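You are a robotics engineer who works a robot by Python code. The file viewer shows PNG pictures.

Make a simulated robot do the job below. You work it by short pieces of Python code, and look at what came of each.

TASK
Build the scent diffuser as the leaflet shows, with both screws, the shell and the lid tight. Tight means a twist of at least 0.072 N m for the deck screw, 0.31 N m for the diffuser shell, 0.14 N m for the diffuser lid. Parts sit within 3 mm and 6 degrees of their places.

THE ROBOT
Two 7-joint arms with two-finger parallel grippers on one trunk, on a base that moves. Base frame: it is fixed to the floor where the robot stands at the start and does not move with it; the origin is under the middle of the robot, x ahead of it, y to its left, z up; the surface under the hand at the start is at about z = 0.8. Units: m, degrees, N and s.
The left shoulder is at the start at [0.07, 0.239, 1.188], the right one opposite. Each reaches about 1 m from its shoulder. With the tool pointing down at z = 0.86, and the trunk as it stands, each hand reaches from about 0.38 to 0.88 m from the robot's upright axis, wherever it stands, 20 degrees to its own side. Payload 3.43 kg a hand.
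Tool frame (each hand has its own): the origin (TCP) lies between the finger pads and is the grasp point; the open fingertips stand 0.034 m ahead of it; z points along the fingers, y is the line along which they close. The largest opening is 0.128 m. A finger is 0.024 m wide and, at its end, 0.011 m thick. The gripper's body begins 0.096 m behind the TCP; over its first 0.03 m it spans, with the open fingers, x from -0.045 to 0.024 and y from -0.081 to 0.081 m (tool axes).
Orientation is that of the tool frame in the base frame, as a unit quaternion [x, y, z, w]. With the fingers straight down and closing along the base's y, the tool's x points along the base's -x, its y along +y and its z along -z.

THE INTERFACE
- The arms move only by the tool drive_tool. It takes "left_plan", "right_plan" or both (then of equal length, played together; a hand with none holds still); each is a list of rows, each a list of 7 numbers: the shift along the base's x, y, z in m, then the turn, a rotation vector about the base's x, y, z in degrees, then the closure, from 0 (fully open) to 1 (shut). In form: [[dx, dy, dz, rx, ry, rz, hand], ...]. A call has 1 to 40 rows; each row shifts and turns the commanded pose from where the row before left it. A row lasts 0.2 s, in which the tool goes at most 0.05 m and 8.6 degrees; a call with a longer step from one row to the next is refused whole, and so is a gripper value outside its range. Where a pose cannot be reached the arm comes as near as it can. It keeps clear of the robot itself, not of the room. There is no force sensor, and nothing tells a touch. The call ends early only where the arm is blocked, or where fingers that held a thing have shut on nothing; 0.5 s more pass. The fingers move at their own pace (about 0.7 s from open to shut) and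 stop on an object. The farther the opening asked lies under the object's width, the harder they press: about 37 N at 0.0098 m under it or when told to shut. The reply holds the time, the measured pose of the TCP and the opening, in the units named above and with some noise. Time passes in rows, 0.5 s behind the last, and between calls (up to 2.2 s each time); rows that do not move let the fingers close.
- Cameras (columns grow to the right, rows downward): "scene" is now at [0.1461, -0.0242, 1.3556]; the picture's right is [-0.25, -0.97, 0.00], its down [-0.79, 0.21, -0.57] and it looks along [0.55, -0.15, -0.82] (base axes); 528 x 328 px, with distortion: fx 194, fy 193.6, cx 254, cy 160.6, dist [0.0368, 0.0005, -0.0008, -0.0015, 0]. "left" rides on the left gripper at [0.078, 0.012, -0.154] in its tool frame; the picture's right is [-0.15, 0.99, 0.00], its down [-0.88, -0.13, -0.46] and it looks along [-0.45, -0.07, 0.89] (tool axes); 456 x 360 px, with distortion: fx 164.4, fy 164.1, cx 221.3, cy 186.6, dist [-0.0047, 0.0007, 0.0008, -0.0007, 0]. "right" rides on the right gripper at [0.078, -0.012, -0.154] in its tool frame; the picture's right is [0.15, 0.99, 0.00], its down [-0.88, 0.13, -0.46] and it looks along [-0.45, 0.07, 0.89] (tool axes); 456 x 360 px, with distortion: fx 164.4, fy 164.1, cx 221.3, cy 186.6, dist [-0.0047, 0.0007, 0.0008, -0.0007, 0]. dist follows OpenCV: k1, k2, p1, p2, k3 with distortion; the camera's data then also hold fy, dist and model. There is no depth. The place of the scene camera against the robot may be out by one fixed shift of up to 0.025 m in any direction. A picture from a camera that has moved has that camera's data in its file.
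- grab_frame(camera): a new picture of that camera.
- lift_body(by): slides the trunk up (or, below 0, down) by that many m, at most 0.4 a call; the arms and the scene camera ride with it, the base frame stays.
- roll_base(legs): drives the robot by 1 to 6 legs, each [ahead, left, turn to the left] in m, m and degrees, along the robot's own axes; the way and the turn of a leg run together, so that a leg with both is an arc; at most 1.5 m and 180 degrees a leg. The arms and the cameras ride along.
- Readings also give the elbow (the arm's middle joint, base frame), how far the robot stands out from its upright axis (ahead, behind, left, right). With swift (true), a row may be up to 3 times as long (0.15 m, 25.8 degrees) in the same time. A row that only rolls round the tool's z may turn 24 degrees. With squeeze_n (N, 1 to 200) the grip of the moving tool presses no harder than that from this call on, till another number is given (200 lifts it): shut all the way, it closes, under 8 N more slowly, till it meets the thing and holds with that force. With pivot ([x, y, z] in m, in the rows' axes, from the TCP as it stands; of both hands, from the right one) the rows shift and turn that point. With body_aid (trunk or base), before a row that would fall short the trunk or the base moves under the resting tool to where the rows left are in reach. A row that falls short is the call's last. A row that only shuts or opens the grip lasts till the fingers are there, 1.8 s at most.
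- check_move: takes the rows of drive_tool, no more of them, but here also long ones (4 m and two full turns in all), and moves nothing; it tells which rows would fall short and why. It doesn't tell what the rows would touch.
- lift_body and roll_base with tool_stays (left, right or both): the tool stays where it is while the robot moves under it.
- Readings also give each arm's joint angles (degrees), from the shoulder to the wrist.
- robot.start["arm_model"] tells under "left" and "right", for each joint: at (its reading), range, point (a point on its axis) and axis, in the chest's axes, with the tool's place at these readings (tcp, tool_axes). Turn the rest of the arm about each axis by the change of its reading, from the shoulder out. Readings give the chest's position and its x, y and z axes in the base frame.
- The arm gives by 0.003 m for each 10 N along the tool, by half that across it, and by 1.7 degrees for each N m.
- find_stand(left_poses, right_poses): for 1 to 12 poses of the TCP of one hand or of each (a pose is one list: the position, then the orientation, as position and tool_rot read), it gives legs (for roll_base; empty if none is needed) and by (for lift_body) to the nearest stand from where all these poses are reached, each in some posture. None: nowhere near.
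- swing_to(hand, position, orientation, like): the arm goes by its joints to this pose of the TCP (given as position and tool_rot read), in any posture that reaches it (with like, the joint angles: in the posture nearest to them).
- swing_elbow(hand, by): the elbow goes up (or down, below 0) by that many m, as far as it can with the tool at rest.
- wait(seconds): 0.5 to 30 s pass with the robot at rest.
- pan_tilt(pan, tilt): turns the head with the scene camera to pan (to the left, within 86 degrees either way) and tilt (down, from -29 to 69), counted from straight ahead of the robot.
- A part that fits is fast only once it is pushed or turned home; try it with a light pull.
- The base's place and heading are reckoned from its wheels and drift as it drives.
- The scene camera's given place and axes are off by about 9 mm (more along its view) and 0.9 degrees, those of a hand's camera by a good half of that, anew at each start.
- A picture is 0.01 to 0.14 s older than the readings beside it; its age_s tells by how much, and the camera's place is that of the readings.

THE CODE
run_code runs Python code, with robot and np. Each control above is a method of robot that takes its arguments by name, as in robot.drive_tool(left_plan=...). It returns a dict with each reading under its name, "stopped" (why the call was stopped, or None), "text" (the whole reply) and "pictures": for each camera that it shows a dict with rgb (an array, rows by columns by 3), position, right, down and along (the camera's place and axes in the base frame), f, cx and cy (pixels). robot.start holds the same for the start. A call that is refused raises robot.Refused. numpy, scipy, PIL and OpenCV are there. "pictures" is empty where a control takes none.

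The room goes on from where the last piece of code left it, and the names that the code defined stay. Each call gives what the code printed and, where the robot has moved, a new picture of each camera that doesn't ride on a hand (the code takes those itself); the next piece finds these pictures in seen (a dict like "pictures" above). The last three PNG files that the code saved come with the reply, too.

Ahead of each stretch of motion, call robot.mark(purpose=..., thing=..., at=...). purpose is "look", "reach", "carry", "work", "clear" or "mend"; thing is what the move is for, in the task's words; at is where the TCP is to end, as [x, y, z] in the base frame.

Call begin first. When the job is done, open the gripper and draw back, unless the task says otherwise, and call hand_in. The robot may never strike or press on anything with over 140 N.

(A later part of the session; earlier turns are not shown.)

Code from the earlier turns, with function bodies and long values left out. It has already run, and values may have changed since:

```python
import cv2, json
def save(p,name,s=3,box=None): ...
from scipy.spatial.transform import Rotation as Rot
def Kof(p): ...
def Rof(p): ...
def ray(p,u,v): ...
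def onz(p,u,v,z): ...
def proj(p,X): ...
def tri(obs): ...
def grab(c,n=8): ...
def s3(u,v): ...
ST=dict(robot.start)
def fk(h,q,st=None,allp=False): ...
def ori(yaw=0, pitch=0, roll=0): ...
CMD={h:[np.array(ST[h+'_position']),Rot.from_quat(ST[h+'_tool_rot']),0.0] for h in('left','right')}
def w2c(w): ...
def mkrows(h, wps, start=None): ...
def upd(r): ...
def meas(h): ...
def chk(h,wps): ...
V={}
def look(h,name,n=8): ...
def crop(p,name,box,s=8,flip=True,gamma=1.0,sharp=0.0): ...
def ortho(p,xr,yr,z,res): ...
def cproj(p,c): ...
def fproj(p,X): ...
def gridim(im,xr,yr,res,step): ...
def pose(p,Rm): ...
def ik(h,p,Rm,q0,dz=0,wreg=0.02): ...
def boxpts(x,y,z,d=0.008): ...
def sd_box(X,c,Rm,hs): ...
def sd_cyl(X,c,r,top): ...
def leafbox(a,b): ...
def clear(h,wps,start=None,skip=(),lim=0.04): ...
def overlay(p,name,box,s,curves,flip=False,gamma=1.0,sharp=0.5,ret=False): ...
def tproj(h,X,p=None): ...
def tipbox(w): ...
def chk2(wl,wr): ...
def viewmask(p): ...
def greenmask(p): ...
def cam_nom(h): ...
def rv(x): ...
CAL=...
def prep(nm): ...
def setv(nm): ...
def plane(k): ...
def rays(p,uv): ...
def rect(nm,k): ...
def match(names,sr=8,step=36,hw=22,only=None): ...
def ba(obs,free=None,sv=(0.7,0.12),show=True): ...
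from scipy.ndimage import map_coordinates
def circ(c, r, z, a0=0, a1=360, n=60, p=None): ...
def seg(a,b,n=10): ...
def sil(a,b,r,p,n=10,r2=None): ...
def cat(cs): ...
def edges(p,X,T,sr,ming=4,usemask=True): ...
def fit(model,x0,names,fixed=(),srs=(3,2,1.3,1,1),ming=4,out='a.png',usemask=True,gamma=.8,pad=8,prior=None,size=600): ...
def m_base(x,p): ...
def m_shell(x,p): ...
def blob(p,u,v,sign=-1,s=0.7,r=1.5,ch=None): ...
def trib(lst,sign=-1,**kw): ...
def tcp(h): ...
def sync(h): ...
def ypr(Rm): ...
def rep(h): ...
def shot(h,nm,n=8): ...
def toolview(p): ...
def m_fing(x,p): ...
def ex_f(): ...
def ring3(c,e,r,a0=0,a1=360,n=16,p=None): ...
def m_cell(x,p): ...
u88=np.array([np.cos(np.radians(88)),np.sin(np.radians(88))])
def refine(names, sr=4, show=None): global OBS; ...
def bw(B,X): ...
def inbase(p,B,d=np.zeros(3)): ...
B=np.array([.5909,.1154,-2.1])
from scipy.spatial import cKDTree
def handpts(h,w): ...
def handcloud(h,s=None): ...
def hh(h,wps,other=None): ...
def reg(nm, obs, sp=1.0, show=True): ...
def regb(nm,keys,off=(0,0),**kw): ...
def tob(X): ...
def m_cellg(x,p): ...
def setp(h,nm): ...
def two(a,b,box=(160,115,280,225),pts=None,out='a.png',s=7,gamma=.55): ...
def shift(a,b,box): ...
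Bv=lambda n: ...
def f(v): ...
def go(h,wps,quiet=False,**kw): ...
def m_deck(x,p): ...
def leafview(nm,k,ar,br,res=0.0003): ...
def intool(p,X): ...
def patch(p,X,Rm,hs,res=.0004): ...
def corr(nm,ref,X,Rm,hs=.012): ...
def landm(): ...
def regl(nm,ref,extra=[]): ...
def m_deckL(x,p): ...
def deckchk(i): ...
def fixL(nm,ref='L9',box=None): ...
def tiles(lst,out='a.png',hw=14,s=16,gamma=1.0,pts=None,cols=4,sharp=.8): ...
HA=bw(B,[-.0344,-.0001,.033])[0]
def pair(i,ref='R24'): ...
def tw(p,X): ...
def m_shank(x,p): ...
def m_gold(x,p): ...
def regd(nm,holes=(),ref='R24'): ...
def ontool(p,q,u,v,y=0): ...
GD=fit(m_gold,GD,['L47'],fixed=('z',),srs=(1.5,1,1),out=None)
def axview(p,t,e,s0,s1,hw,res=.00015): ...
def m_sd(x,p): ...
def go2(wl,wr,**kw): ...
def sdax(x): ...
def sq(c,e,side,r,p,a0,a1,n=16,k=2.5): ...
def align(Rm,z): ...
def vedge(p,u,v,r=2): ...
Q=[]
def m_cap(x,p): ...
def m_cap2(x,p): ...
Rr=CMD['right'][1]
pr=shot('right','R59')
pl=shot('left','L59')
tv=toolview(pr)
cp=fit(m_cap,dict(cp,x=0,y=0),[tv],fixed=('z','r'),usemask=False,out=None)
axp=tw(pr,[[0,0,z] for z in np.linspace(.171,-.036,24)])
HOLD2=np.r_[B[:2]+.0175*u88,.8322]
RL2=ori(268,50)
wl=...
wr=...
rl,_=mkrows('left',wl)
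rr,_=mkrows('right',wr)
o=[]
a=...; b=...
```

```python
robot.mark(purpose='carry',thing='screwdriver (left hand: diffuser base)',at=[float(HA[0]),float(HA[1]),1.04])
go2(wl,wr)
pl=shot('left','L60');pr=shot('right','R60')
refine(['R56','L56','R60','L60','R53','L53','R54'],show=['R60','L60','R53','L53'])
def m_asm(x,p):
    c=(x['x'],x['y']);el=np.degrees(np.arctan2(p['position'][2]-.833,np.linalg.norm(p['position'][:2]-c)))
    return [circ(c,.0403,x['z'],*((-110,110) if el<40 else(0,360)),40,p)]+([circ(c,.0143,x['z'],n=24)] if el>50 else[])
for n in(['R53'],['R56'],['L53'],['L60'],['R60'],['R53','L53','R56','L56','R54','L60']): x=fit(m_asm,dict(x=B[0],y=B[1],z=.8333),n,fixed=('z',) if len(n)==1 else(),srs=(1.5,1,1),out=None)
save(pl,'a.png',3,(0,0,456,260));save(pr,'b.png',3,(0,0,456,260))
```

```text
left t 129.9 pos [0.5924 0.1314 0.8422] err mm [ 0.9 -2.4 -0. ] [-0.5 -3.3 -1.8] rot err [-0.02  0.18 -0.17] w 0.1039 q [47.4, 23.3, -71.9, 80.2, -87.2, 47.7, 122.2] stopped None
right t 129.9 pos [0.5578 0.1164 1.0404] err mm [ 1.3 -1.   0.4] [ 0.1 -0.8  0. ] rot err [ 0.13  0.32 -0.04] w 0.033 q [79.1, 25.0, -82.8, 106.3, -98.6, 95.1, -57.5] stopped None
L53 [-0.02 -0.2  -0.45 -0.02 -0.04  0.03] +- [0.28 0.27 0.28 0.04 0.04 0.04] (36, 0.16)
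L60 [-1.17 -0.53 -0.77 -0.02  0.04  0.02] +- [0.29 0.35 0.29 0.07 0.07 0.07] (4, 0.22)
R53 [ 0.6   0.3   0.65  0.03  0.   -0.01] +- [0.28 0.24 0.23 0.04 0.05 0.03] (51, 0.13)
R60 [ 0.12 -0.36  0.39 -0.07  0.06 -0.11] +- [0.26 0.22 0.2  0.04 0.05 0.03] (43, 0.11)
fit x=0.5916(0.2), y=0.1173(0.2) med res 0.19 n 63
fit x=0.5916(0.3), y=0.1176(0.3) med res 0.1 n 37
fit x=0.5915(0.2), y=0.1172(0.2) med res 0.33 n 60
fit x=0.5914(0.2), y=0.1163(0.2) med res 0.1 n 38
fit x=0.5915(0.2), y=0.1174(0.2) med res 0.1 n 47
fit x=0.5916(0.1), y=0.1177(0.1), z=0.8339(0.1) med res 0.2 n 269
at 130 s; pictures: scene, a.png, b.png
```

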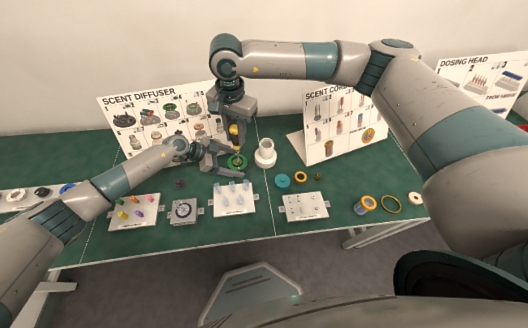

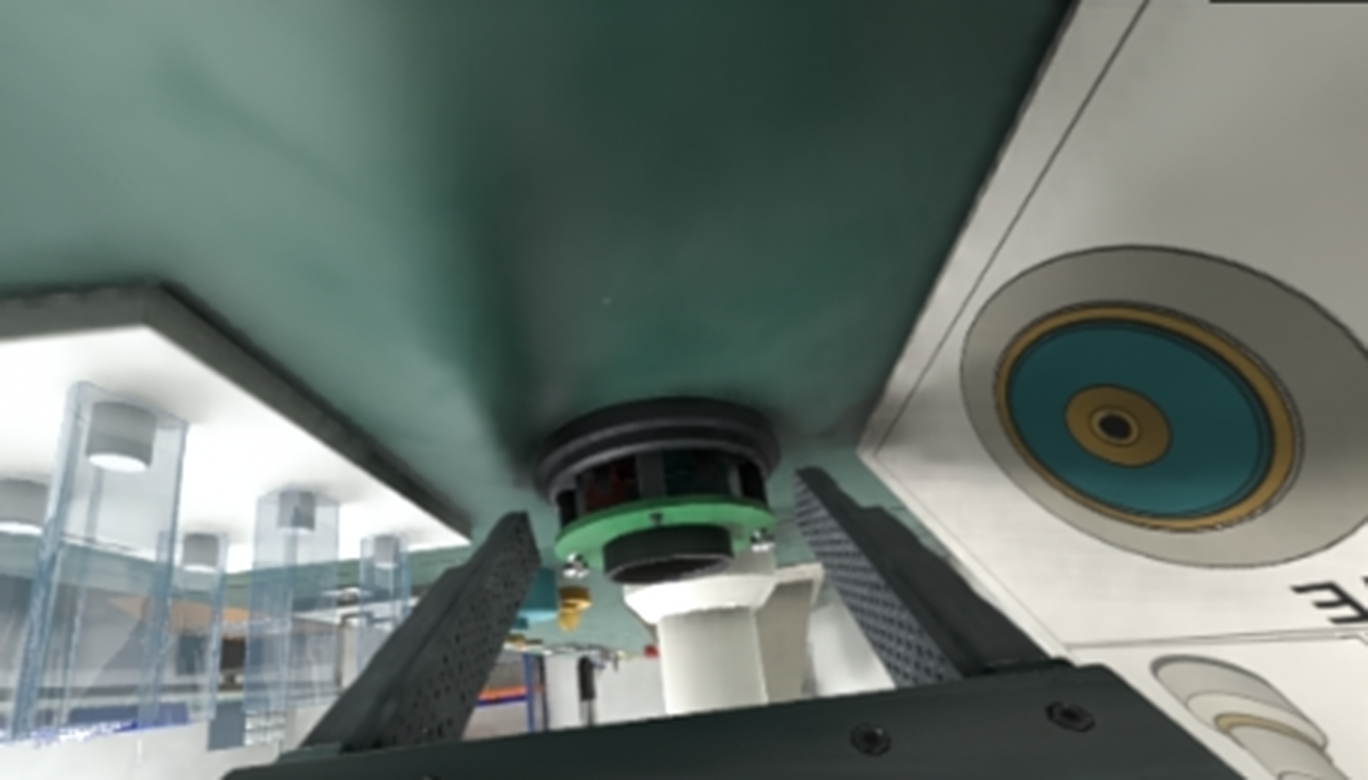

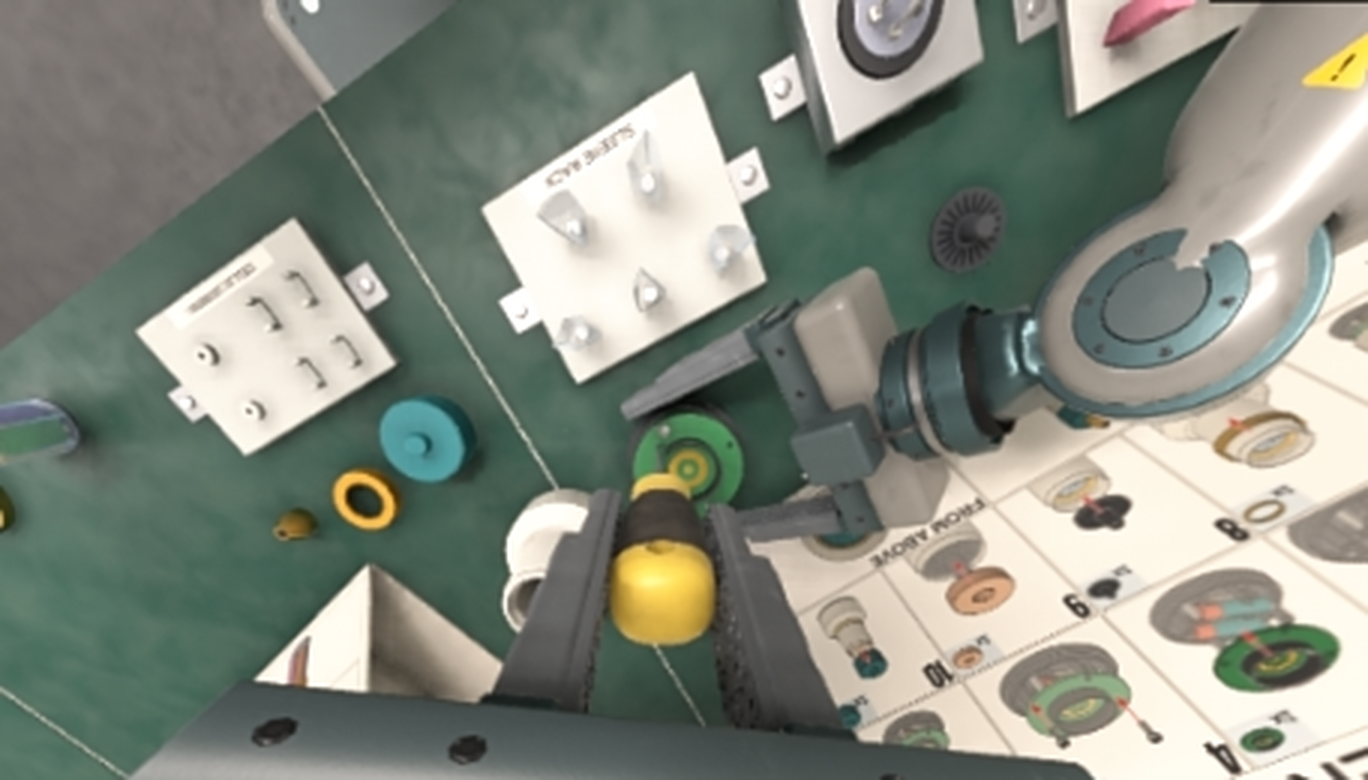

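```python
B=np.array([.5913,.1172,-2.1]);HOLD2=np.r_[B[:2]+.0175*u88,.8322]
CMD['left']=[V['L60']['tcp']+[0,.0005,0],Rot.from_matrix(V['L60']['Rt']),CMD['left'][2]]
robot.mark(purpose='reach',thing='diffuser base',at=list(map(float,HOLD2)))
go('left',[dict(p=HOLD2,R=RL2,n=3),dict(c=1,n=1)],squeeze_n=30)
pl=shot('left','L61',12);pr=shot('right','R61',12)
refine(['R56','L56','R61','L61','R53','L53','R54'],show=['R61','L61'])
for n in(['R61'],['L61'],['R61','L61']): x=fit(m_asm,dict(x=B[0],y=B[1],z=.8333),n,fixed=('z',) if len(n)==1 else(),srs=(1.5,1,1),out=None)
HA=bw(B,[-.0345,.0002,.033])[0];HB=bw(B,[.0345,-.0002,.033])[0]
axp=tw(pr,[[0,0,z] for z in np.linspace(.171,.141,7)]);hp=[H+[0,0,z] for z in(0,.003,.006,.009) for H in(HA,HB)]
overlay(pl,'a.png',(170,160,275,250),12,[fproj(pl,axp),fproj(pl,hp)],gamma=.8);tiles([('R61',HA)],pts=[axp,hp],out='b.png',hw=20)
```

```text
left t 131.6 pos [0.5924 0.1349 0.8322] err mm [ 0.5  0.2 -0. ] [0.4 0.1 0.2] rot err [ 0.12 -0.12  0.33] w 0.0922 q [46.8, 23.3, -71.9, 79.4, -87.3, 47.0, 121.4] stopped None
L61 [-0.41 -0.12 -0.4  -0.01  0.01  0.  ] +- [0.31 0.38 0.3  0.07 0.07 0.07] (2, 0.07)
R61 [ 0.09 -0.34  0.48 -0.08  0.08 -0.12] +- [0.26 0.21 0.19 0.03 0.05 0.03] (56, 0.11)
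fit x=0.5914(0.2), y=0.1175(0.2) med res 0.11 n 49
fit x=0.5914(0.4), y=0.1162(0.3) med res 0.1 n 28
fit x=0.5913(0.2), y=0.1175(0.2), z=0.8337(0.1) med res 0.11 n 75
at 132 s; pictures: scene, a.png, b.png
```

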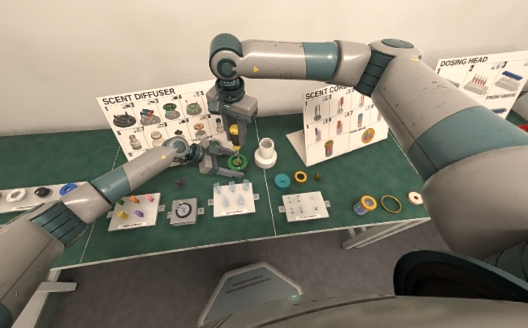

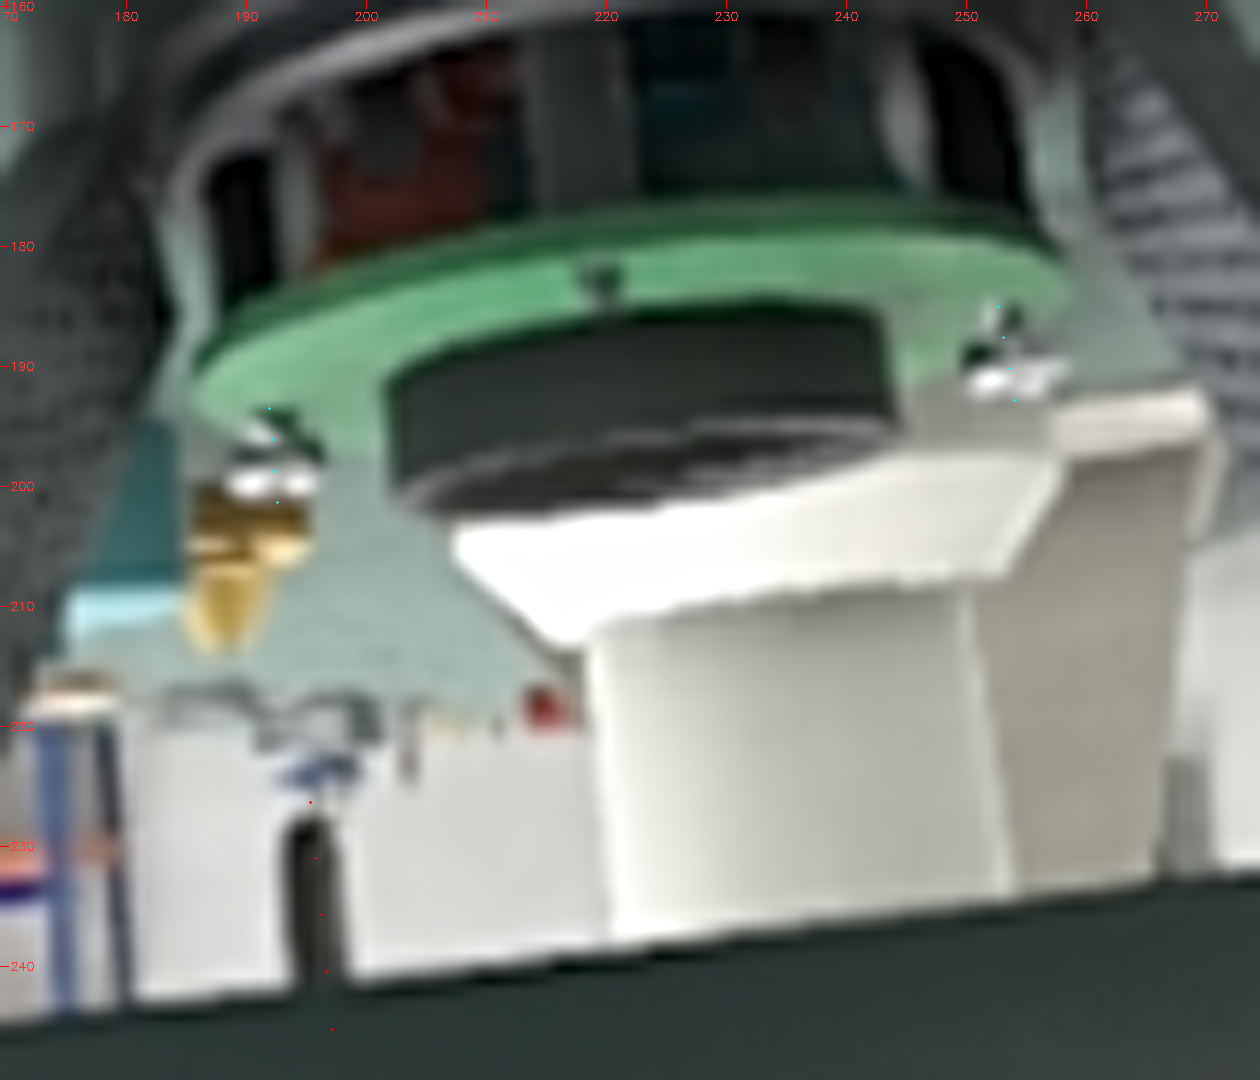

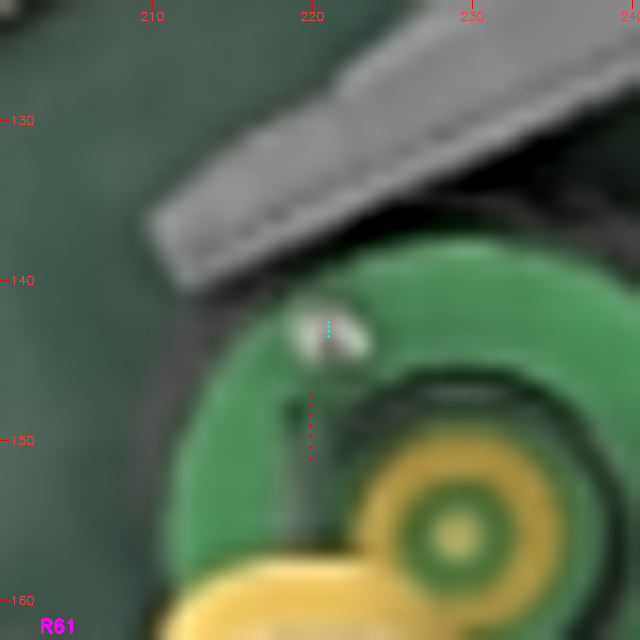

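```python
B=np.array([.5912,.1174,-2.1]);HA=bw(B,[-.0345,.0002,.033])[0];HB=bw(B,[.0345,-.0002,.033])[0]
TIP=np.array([-.0004,-.0013,.1698]);YAW=[-42.]
def drv(tip,yaw,n=None,step=8.0):
    # waypoints that carry the driver's tip straight to tip while rolling to yaw
    t0=CMD['right'][0]+CMD['right'][1].apply(TIP) if not PEND else PEND[0];R0=CMD['right'][1] if not PEND else PEND[1];y0=YAW[0]
    n=n or max(1,int(np.ceil(abs(yaw-y0)/step)));w=[]
    for i in range(1,n+1):
        Ri=Rot.from_euler('z',(yaw-y0)*i/n,degrees=True)*R0;w.append(dict(p=t0+(np.array(tip)-t0)*i/n-Ri.apply(TIP),R=Ri,n=1))
    PEND[:]=[np.array(tip,float),Ri];YAW[0]=yaw;return w
PEND=[]
def run(w,**kw):
    PEND.clear();return go('right',w,**kw)
def fixL(nm,ref='L61'):
    for k in('position','right','down','along','tcp','Rt'): V[nm][k]=V[ref][k].copy()
GD=fit(m_gold,dict(GD,x=B[0],y=B[1],z=.8335),['R61'],fixed=('z',),srs=(1.5,1,1),out=None,usemask=False)
def m_asm2(x,p):
    c=(x['x'],x['y']);return [circ(c,.0403,x['z'],n=70),circ(c,.0143,x['z'],n=30)]
def hmask(p):
    m=p['vm'].copy();cv2.fillPoly(m,[np.array([(216,144),(223,144),(223,154),(232,155),(241,185),(241,218),(199,218),(199,185),(207,155),(216,154)],np.int32)],0);p['xm']=m
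hmask(V['R61']);DC=fit(m_asm2,dict(x=B[0],y=B[1],z=.8335),['R61'],fixed=('z',),srs=(1.5,1,1),out=None)
def dpair(i,H,show=True):
    pr=shot('right','R%s'%i);pl=shot('left','L%s'%i,12);fixL('L%s'%i);hmask(pr)
    x=fit(m_asm2,DC,[pr],fixed=('z',),srs=(1.5,1,1),out=None);CAL[pr['name']][:2]=[(DC['x']-x['x'])*1e3,(DC['y']-x['y'])*1e3];setv(pr['name'])
    print('tip-hole mm',((tw(pr,TIP)[0]-H)*1e3).round(2),'cmd',((CMD['right'][0]+CMD['right'][1].apply(TIP)-H)*1e3).round(2),'tilt',np.degrees(pr['Rt'][:2,2]).round(2),'handle px',shift('R61',pr['name'],(205,160,236,213))[0])
    if show: tiles([(n,H+[0,0,.008]) for n in(pr['name'],pl['name'])],pts=[tw(pr,[TIP*[1,1,k] for k in(1,.97,.94)]),[H+[0,0,z] for z in(0,.003,.006)]],hw=16,s=22,gamma=.8)
    return pr,pl
CMD['right']=[V['R61']['tcp'].copy(),Rot.from_matrix(V['R61']['Rt']),1.0]
robot.mark(purpose='reach',thing='first deck screw',at=[float(HA[0]),float(HA[1]),1.008])
w=[dict(p=HA+[0,0,.034]-ori(-36).apply(TIP),R=ori(-36),n=1)];PEND[:]=[HA+[0,0,.034],ori(-36)];YAW[0]=-36
run(w+drv(HA+[0,0,.011],52),squeeze_n=14)
pr,pl=dpair(62,HA)
```

```text
fit x=0.5917(0.2), y=0.1170(0.2), r1=0.0145(0.2), r2=0.0085(0.1) med res 0.1 n 67
fit x=0.5913(0.2), y=0.1176(0.2) med res 0.1 n 59
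right t 135.3 pos [0.553  0.1189 1.0141] err mm [-2.4 -0.4 -0. ] [-2.   0.4  0.6] rot err [ 0.44  0.36 -0.08] w 0.033 q [80.5, 25.0, -88.9, 106.3, -98.9, 89.2, -150.9] stopped None
fit x=0.5909(0.2), y=0.1158(0.2) med res 0.1 n 51
tip-hole mm [-3.09  2.65 10.99] cmd [ 0.  0. 11.] tilt [-0.36  0.45] handle px [0.73 0.17]
at 135 s; pictures: scene, a.png
```

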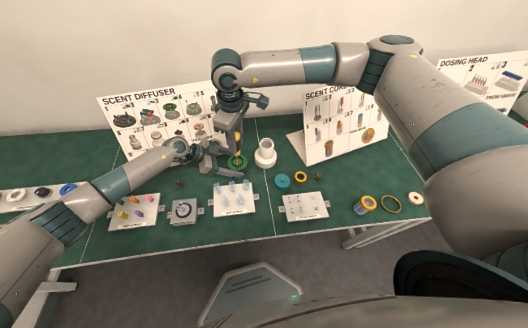

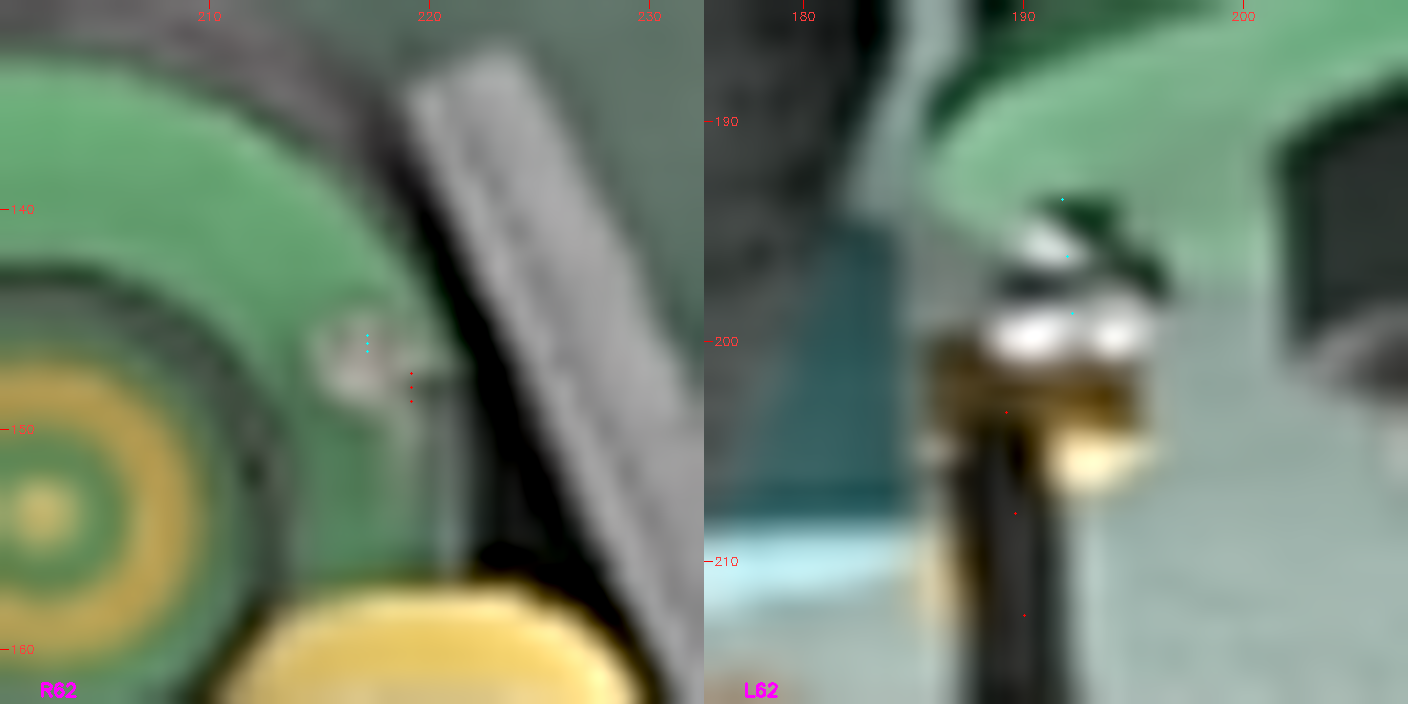

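```python
def yel(p): f=p['flt'];return np.clip((f[...,0]+f[...,1])/2-f[...,2]-25,0,None)/(f.sum(2)/3+30)*255
def hpose(p,out=None):
    tv=toolview(p);y=yel(p).astype(np.float32);tv['flt']=np.dstack([y,y,y]);tv.pop('spl',None)
    def m(x,q):
        e=np.array([x['x2']-x['x1'],x['y2']-x['y1'],.0616]);e/=np.linalg.norm(e);c2=np.array([x['x2'],x['y2'],.0435]);c1=np.array([x['x1'],x['y1'],-.0181]);s=np.array([0,1.,0])
        return [sq(c1,e,s,.0167,q,-85,85,40,2.45),sq(c2,e,s,.013,q,-50,50,20,2.45),sq(c2+e*.02,e,s,x['r'],q,-85,85,36,2.45)]
    import io,contextlib
    with contextlib.redirect_stdout(io.StringIO()): x=fit(m,dict(x1=0,y1=0,x2=0,y2=0,r=.0135),[tv],usemask=False,out=out,srs=(2,1.3,1),fixed=('r',))
    a=np.array([x['x1'],x['y1']]);b=np.array([x['x2'],x['y2']]);return a,b,b+(b-a)*(.1698-.0435)/.0616
for n in('R59','R60','R61','R62'): print(n,np.round(np.array(hpose(V[n],'b.png'))*1e3,2).ravel())
tiles([(n,tw(V[n],[0,0,.09])[0]) for n in('R59','R61','R62')],hw=17,s=17)
```

```text
R59 [ 0.07 -0.24 -0.59 -0.53 -1.94 -1.12]
R60 [ 0.    0.   -0.54 -0.54 -1.64 -1.66]
R61 [-0.03  0.04 -0.52 -0.47 -1.54 -1.51]
R62 [-0.2   0.82 -0.07  0.74  0.21  0.58]
at 135 s; pictures: b.png, a.png
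```

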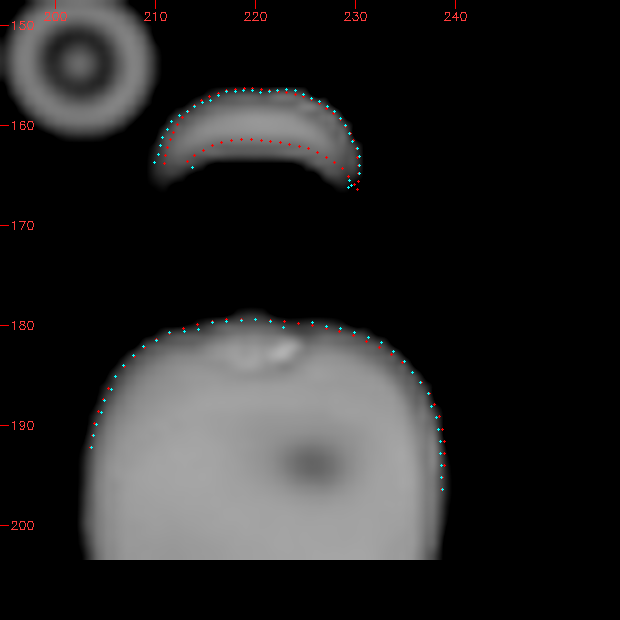

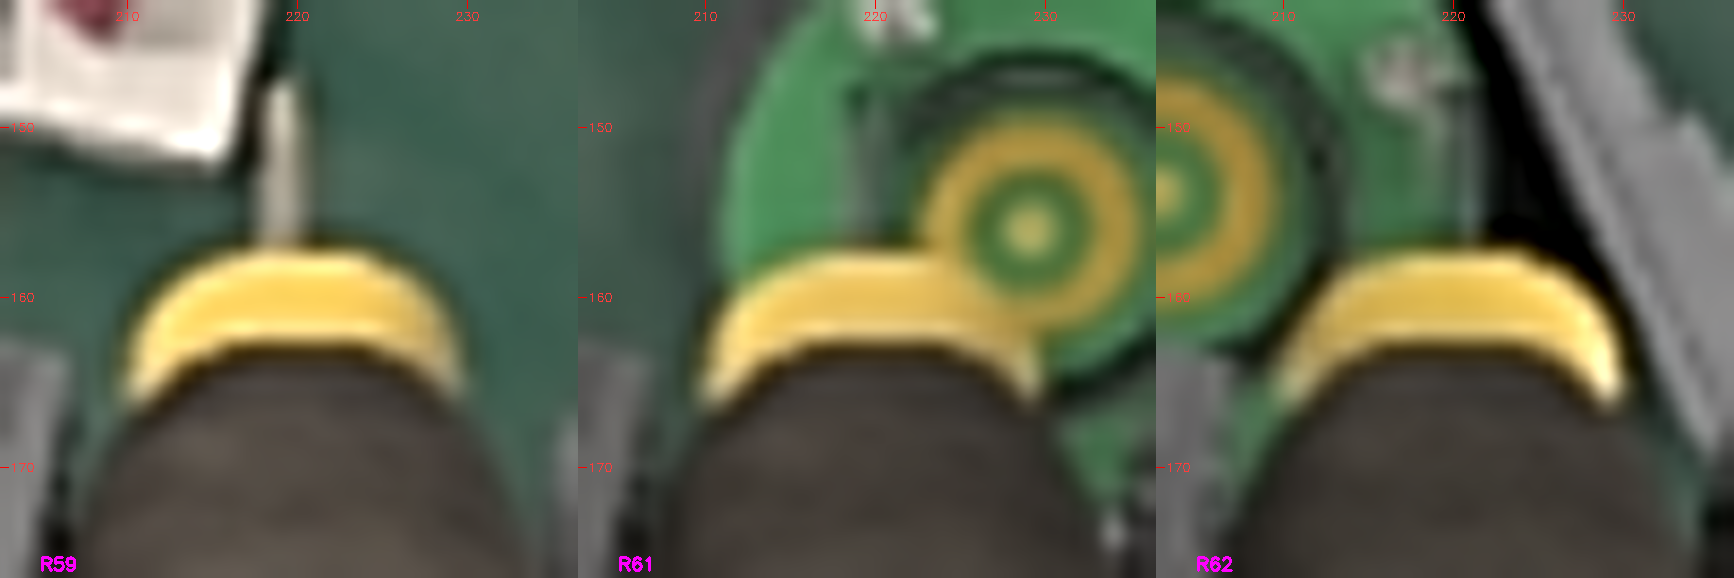

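```python
TIP=np.array([-.0002,-.0008,.1698])
def tsync(p):
    # keep the commanded turn, move the commanded tip to the measured one
    CMD['right'][0]=tw(p,TIP)[0]-CMD['right'][1].apply(TIP)
tsync(pr);run(drv(HA+[-.0003,.0003,.009],52,n=2))
pr,pl=dpair(63,HA)
```

```text
right t 136.2 pos [0.5576 0.1168 1.0129] err mm [ 1.9 -2.7  0.8] [ 0.8 -2.4 -0.6] rot err [ 0.58  0.24 -0.03] w 0.033 q [80.4, 25.2, -89.0, 105.6, -99.0, 89.0, -151.7] stopped None
fit x=0.5922(0.2), y=0.1165(0.2) med res 0.11 n 52
tip-hole mm [0.07 0.36 9.85] cmd [-0.3  0.3  9. ] tilt [-0.24  0.58] handle px [0.71 0.18]
at 136 s; pictures: scene, a.png
```

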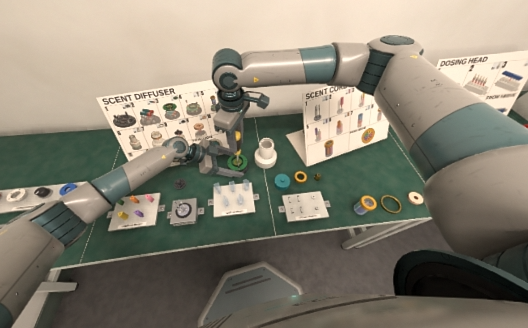

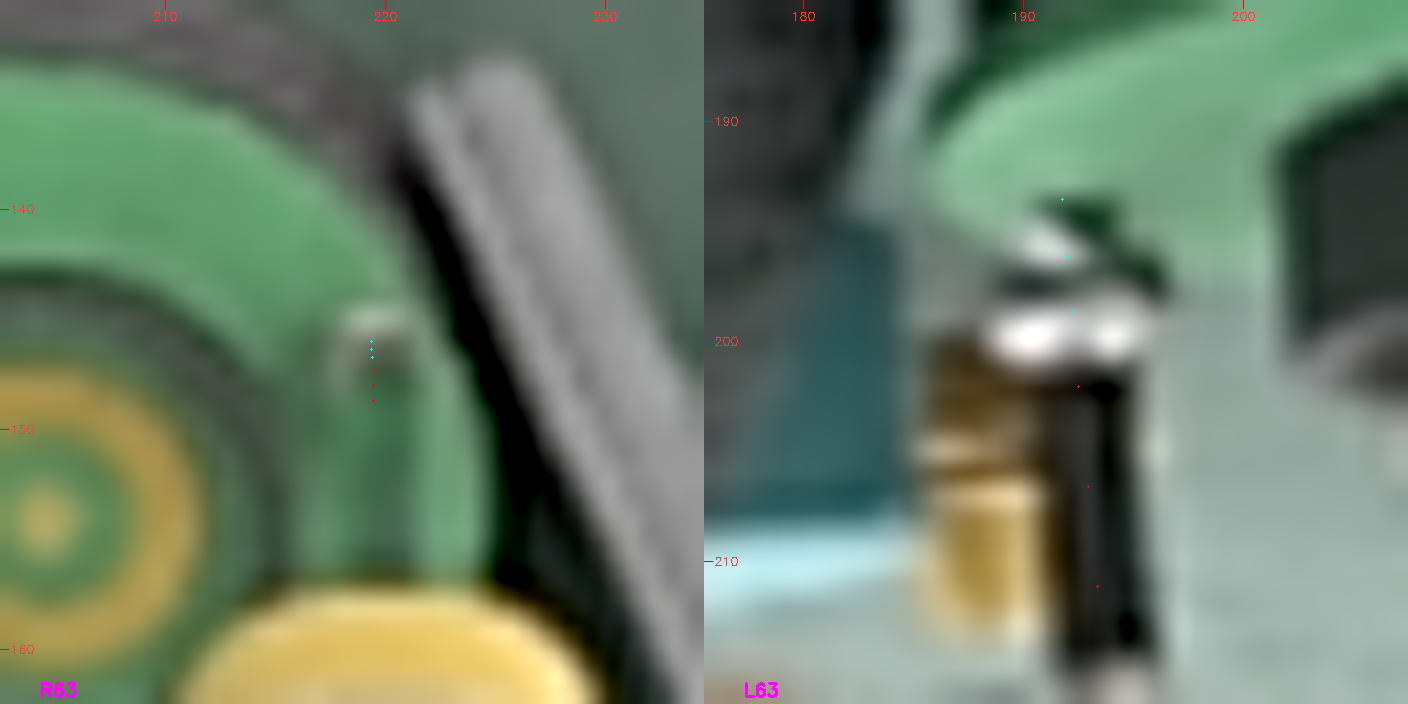

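```python
import inspect
pr,pl=dpair(64,HA)
save(pr,'b.png',2);save(pl,'c.png',2)
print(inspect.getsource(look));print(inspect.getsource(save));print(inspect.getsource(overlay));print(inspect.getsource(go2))
print(ST)
```

```text
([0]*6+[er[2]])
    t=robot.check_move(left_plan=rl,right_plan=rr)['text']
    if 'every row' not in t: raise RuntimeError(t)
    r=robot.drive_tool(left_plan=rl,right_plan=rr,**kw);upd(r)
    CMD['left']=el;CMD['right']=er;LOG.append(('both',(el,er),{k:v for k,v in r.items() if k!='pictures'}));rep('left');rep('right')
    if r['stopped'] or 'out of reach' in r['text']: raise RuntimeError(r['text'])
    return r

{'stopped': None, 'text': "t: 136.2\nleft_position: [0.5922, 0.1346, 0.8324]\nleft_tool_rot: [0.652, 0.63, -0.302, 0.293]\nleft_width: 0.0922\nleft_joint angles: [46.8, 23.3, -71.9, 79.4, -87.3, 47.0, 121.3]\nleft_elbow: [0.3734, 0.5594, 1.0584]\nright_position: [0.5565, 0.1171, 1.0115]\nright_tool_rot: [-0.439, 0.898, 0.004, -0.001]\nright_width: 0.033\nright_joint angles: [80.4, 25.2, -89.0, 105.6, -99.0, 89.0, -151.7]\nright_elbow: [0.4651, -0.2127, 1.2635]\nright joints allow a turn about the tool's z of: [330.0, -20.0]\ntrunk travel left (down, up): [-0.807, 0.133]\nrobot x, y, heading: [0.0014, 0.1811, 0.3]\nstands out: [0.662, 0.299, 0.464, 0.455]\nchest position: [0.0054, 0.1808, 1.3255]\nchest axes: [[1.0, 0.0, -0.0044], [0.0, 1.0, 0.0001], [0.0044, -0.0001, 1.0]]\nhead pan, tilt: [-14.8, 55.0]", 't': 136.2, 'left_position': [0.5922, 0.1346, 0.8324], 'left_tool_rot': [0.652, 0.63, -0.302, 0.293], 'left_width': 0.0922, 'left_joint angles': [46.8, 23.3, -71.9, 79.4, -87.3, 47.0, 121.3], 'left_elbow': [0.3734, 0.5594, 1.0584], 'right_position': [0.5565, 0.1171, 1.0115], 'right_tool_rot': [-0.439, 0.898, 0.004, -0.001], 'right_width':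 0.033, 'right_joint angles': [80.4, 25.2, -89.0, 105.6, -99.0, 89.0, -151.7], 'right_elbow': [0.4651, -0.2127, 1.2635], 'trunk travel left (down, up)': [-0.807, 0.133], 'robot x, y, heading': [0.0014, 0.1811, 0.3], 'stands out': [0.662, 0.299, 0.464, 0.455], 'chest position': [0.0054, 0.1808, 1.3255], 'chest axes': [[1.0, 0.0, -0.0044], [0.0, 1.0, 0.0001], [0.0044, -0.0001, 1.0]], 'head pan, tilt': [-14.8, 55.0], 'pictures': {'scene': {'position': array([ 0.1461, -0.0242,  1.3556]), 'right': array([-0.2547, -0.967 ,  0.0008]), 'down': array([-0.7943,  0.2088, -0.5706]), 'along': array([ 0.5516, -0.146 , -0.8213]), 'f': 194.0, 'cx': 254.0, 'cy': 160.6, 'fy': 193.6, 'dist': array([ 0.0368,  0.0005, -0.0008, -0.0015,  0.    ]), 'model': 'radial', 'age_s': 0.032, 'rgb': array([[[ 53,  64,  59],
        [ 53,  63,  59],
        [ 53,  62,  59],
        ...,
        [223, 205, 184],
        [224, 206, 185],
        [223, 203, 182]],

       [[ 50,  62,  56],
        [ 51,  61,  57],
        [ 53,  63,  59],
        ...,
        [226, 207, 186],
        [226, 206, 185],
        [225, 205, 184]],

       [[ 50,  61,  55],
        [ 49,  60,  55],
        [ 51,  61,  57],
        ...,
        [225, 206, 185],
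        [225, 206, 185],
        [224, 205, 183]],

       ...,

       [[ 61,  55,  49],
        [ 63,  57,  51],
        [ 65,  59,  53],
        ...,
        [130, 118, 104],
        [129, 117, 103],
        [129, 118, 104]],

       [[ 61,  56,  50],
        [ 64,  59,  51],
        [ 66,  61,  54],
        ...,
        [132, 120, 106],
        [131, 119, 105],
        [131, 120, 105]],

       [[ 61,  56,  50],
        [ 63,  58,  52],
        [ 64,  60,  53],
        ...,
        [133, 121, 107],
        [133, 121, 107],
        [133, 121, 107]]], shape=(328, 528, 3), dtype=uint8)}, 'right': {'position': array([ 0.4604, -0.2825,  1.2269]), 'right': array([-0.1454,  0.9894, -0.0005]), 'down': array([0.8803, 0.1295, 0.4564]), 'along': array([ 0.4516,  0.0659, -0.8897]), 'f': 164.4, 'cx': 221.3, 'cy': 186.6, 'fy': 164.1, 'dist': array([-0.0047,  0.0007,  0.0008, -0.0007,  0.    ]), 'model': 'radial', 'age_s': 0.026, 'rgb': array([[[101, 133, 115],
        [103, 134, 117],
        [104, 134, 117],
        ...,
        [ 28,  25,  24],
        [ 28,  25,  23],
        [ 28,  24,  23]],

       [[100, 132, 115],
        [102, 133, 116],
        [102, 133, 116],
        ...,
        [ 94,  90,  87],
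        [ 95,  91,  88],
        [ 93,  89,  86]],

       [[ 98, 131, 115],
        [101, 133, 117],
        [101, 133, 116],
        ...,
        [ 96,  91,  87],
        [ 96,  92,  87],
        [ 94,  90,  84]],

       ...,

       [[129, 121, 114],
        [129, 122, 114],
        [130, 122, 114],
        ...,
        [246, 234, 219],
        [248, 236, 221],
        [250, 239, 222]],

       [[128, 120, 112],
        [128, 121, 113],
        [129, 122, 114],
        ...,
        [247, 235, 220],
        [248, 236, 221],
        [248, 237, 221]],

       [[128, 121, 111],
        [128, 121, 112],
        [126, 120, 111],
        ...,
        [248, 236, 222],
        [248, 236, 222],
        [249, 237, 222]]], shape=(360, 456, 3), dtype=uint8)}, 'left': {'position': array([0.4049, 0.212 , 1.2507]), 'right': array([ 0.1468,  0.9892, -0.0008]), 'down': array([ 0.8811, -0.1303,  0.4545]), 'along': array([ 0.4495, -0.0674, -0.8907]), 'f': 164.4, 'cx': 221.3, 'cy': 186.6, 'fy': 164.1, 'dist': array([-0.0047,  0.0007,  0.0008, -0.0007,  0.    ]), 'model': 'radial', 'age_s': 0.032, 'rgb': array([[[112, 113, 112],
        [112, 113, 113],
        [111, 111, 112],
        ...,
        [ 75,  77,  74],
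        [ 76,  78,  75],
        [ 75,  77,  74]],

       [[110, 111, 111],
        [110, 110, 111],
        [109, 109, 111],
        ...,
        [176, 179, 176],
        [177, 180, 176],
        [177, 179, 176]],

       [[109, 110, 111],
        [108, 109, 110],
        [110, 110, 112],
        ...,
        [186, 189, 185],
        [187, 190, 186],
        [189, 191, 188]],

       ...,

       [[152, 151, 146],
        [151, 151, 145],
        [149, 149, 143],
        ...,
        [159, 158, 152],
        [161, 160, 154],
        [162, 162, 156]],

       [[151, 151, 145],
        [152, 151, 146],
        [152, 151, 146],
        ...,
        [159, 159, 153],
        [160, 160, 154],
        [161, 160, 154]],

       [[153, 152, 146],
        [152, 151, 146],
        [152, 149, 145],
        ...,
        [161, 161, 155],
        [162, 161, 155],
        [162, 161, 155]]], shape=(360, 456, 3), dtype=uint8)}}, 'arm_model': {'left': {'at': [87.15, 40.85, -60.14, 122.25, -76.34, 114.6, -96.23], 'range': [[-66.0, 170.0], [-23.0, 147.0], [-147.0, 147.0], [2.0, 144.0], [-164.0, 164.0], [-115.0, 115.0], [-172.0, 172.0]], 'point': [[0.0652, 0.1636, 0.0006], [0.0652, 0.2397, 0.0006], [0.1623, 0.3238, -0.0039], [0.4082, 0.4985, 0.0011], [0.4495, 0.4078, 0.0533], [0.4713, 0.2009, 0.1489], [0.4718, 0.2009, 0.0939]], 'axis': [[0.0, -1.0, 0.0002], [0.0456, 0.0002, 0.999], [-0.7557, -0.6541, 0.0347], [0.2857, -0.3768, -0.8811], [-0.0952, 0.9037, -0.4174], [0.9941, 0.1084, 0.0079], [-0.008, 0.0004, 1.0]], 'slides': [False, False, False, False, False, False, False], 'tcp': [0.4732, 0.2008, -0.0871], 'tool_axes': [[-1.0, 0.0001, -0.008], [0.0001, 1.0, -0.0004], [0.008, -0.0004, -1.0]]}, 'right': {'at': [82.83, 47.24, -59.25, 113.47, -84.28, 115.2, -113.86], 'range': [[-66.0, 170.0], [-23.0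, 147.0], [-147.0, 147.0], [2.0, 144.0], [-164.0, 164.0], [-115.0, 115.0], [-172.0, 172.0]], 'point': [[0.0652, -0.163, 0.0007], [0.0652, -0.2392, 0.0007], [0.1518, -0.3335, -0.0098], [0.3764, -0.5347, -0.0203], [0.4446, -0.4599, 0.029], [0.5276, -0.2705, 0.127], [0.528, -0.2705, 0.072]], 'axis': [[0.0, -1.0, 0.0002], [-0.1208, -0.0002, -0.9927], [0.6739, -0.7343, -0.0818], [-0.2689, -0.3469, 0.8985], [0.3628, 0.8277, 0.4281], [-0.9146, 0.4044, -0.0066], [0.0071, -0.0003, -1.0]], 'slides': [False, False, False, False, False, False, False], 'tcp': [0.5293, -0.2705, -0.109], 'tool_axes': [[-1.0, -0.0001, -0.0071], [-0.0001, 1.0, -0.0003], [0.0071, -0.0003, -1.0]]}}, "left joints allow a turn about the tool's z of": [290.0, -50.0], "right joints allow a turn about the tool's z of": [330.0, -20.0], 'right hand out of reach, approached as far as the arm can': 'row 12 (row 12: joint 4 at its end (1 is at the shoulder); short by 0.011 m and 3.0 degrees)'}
at 136 s; pictures: a.png, b.png, c.png
```

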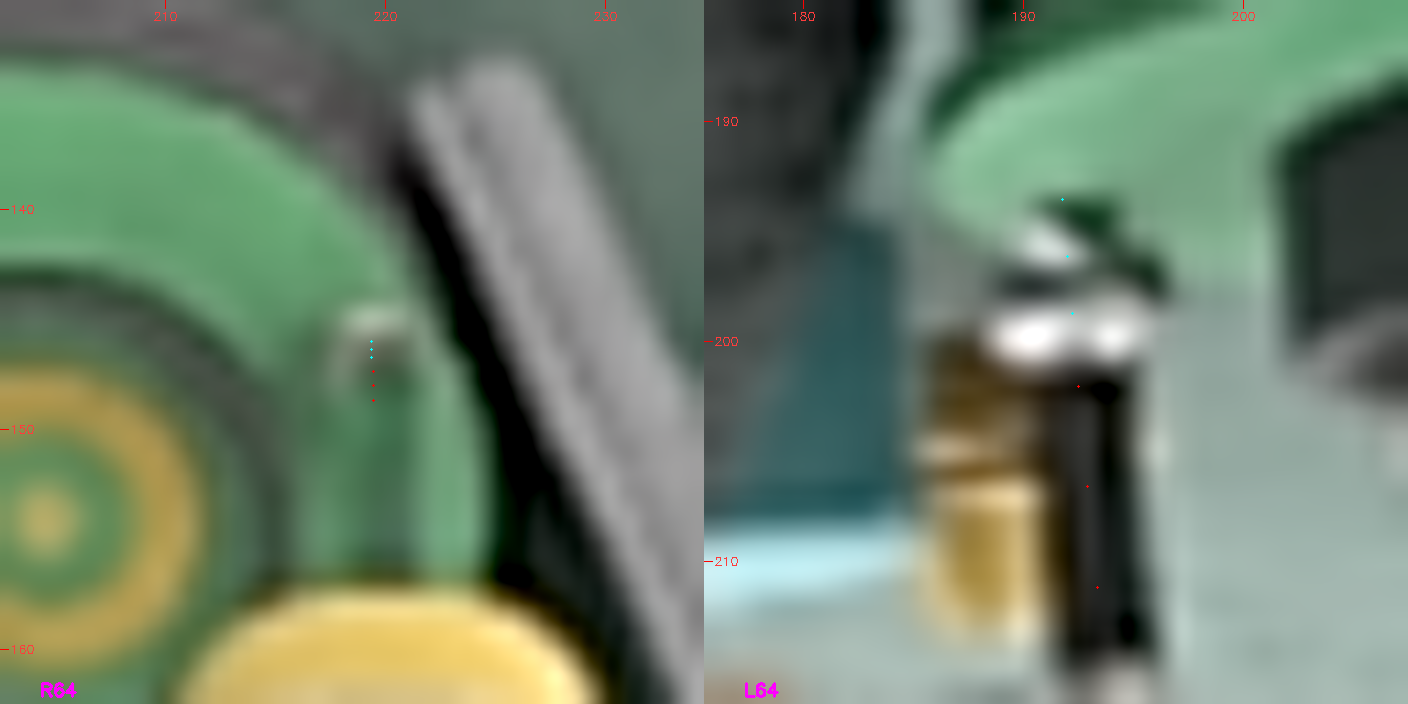

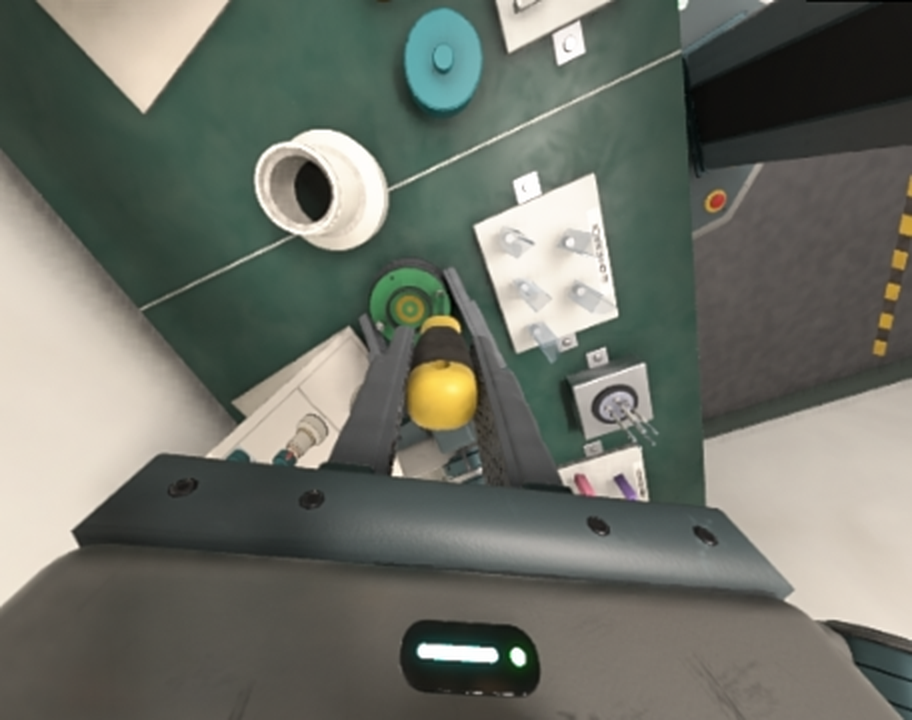

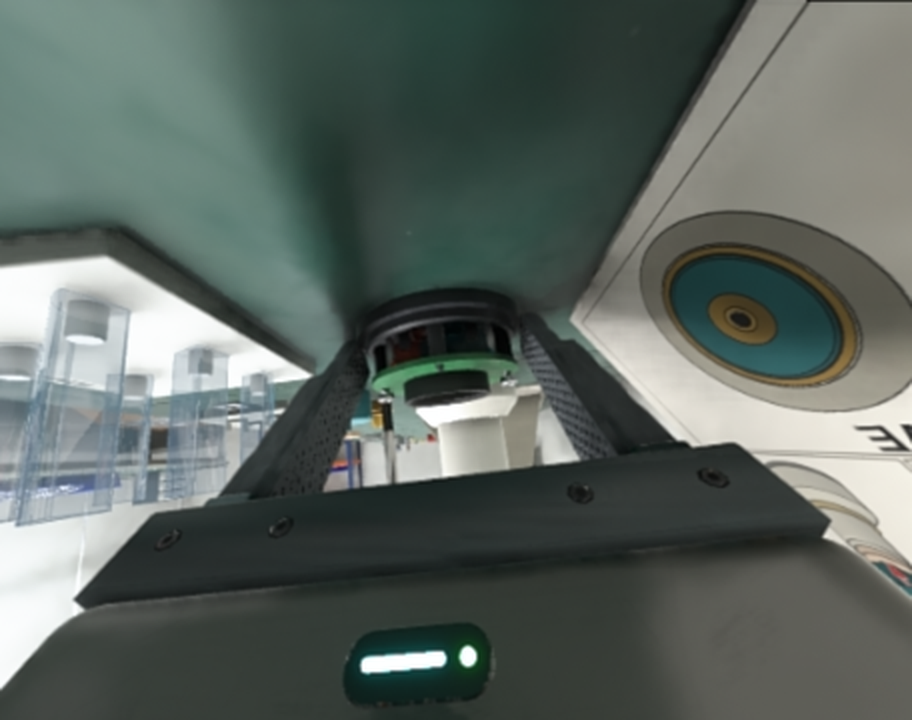

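```python
print(((tw(pr,TIP)[0]-HA)*1e3).round(2),((CMD['right'][0]+CMD['right'][1].apply(TIP)-HA)*1e3).round(2))
def ctip(): return CMD['right'][0]+CMD['right'][1].apply(TIP)
T=ctip().copy();T[2]=HA[2]+0.0035
robot.mark(purpose='work',thing='deck screw',at=[float(x) for x in T-CMD['right'][1].apply(TIP)])
run(drv(T,52,n=3))
pr,pl=dpair(65,HA)
```

```text
[0.04 0.35 9.85] [-0.3  0.3  9. ]
right t 137.0 pos [0.5571 0.1173 1.0089] err mm [ 1.5 -2.2  2.3] [ 1.8 -1.1  2.2] rot err [ 0.26  0.08 -0.05] w 0.033 q [80.2, 25.1, -89.3, 105.7, -99.6, 88.9, -151.4] stopped None
fit x=0.5914(0.2), y=0.1162(0.2) med res 0.1 n 51
tip-hole mm [0.82 0.27 5.76] cmd [-0.3  0.3  3.5] tilt [-0.08  0.26] handle px [0.67 0.18]
at 137 s; pictures: scene, a.png
```

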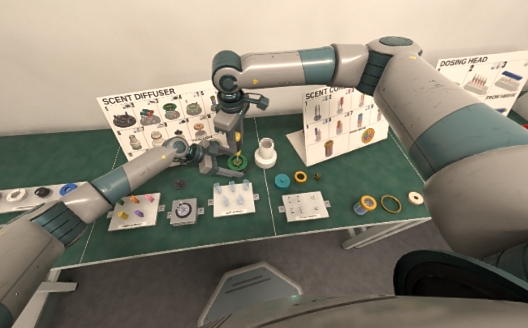

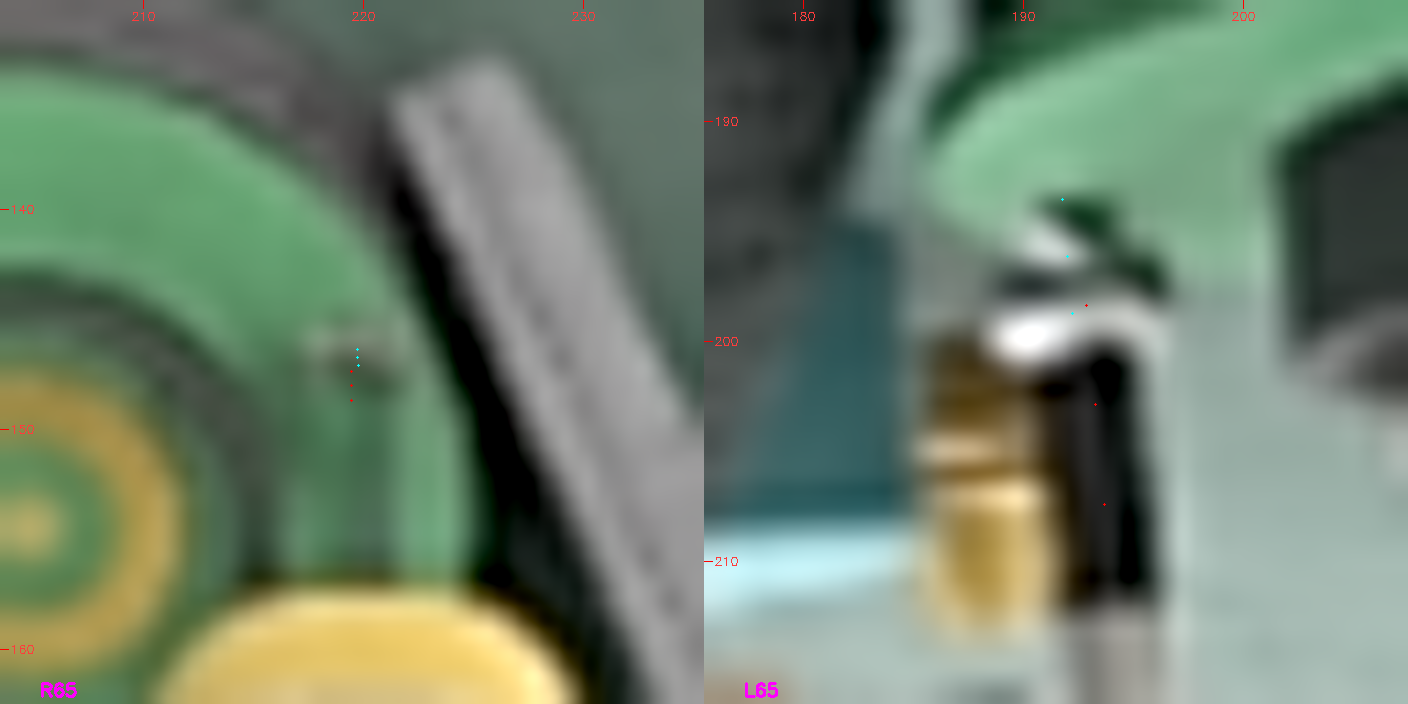

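```python
def band(nm,H):
    # height over the deck of the edge between the black tip and the bright shaft, and the sideways place of the tip (mm), from the left camera
    p=V[nm];g=p['flt'].mean(2).astype(np.float32);zs=np.arange(.009,.034,.00025);r=np.cross([0,0,1],H-p['position']);r/=np.linalg.norm(r)
    xs=np.arange(-.007,.00701,.00025);P=(H+zs[:,None,None]*[0,0,1]+xs[None,:,None]*r);uv=fproj(p,P.reshape(-1,3)).astype(np.float32).reshape(len(zs),len(xs),2)
    im=cv2.remap(g,uv[...,0],uv[...,1],cv2.INTER_CUBIC)
    d=np.gradient(cv2.blur(im,(13,3)),axis=0);i,j=np.unravel_index(d.argmax(),d.shape)
    w=d[max(i-6,0):i+7,j].clip(0)**2;z=(zs[max(i-6,0):i+7]*w).sum()/w.sum()
    row=cv2.blur(im[max(i-24,0):i-8].mean(0)[None],(15,1))[0]
    return round(z*1e3,2),round(xs[row.argmin()]*1e3,2)
print(band('L64',HA),band('L65',HA),shift('R61','R64',(205,160,236,213)))
run(drv(ctip(),-38))
pr,pl=dpair(66,HA);print(band('L66',HA))
```

```text
(np.float64(14.25), np.float64(0.0)) (np.float64(14.3), np.float64(0.25)) (array([0.68, 0.18]), 0.945)
right t 140.0 pos [0.5582 0.1177 1.0078] err mm [ 1.5 -2.2  1.2] [ 1.4 -1.5  2.3] rot err [0.14 0.2  0.16] w 0.033 q [75.8, 24.7, -83.4, 105.3, -102.2, 93.7, -62.7] stopped None
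fit x=0.5910(0.2), y=0.1169(0.2) med res 0.1 n 34
tip-hole mm [ 0.94 -0.85  4.67] cmd [-0.3  0.3  3.5] tilt [-0.2   0.14] handle px [ 0.01 -0.  ]
(np.float64(14.32), np.float64(0.25))
at 140 s; pictures: scene, a.png
```

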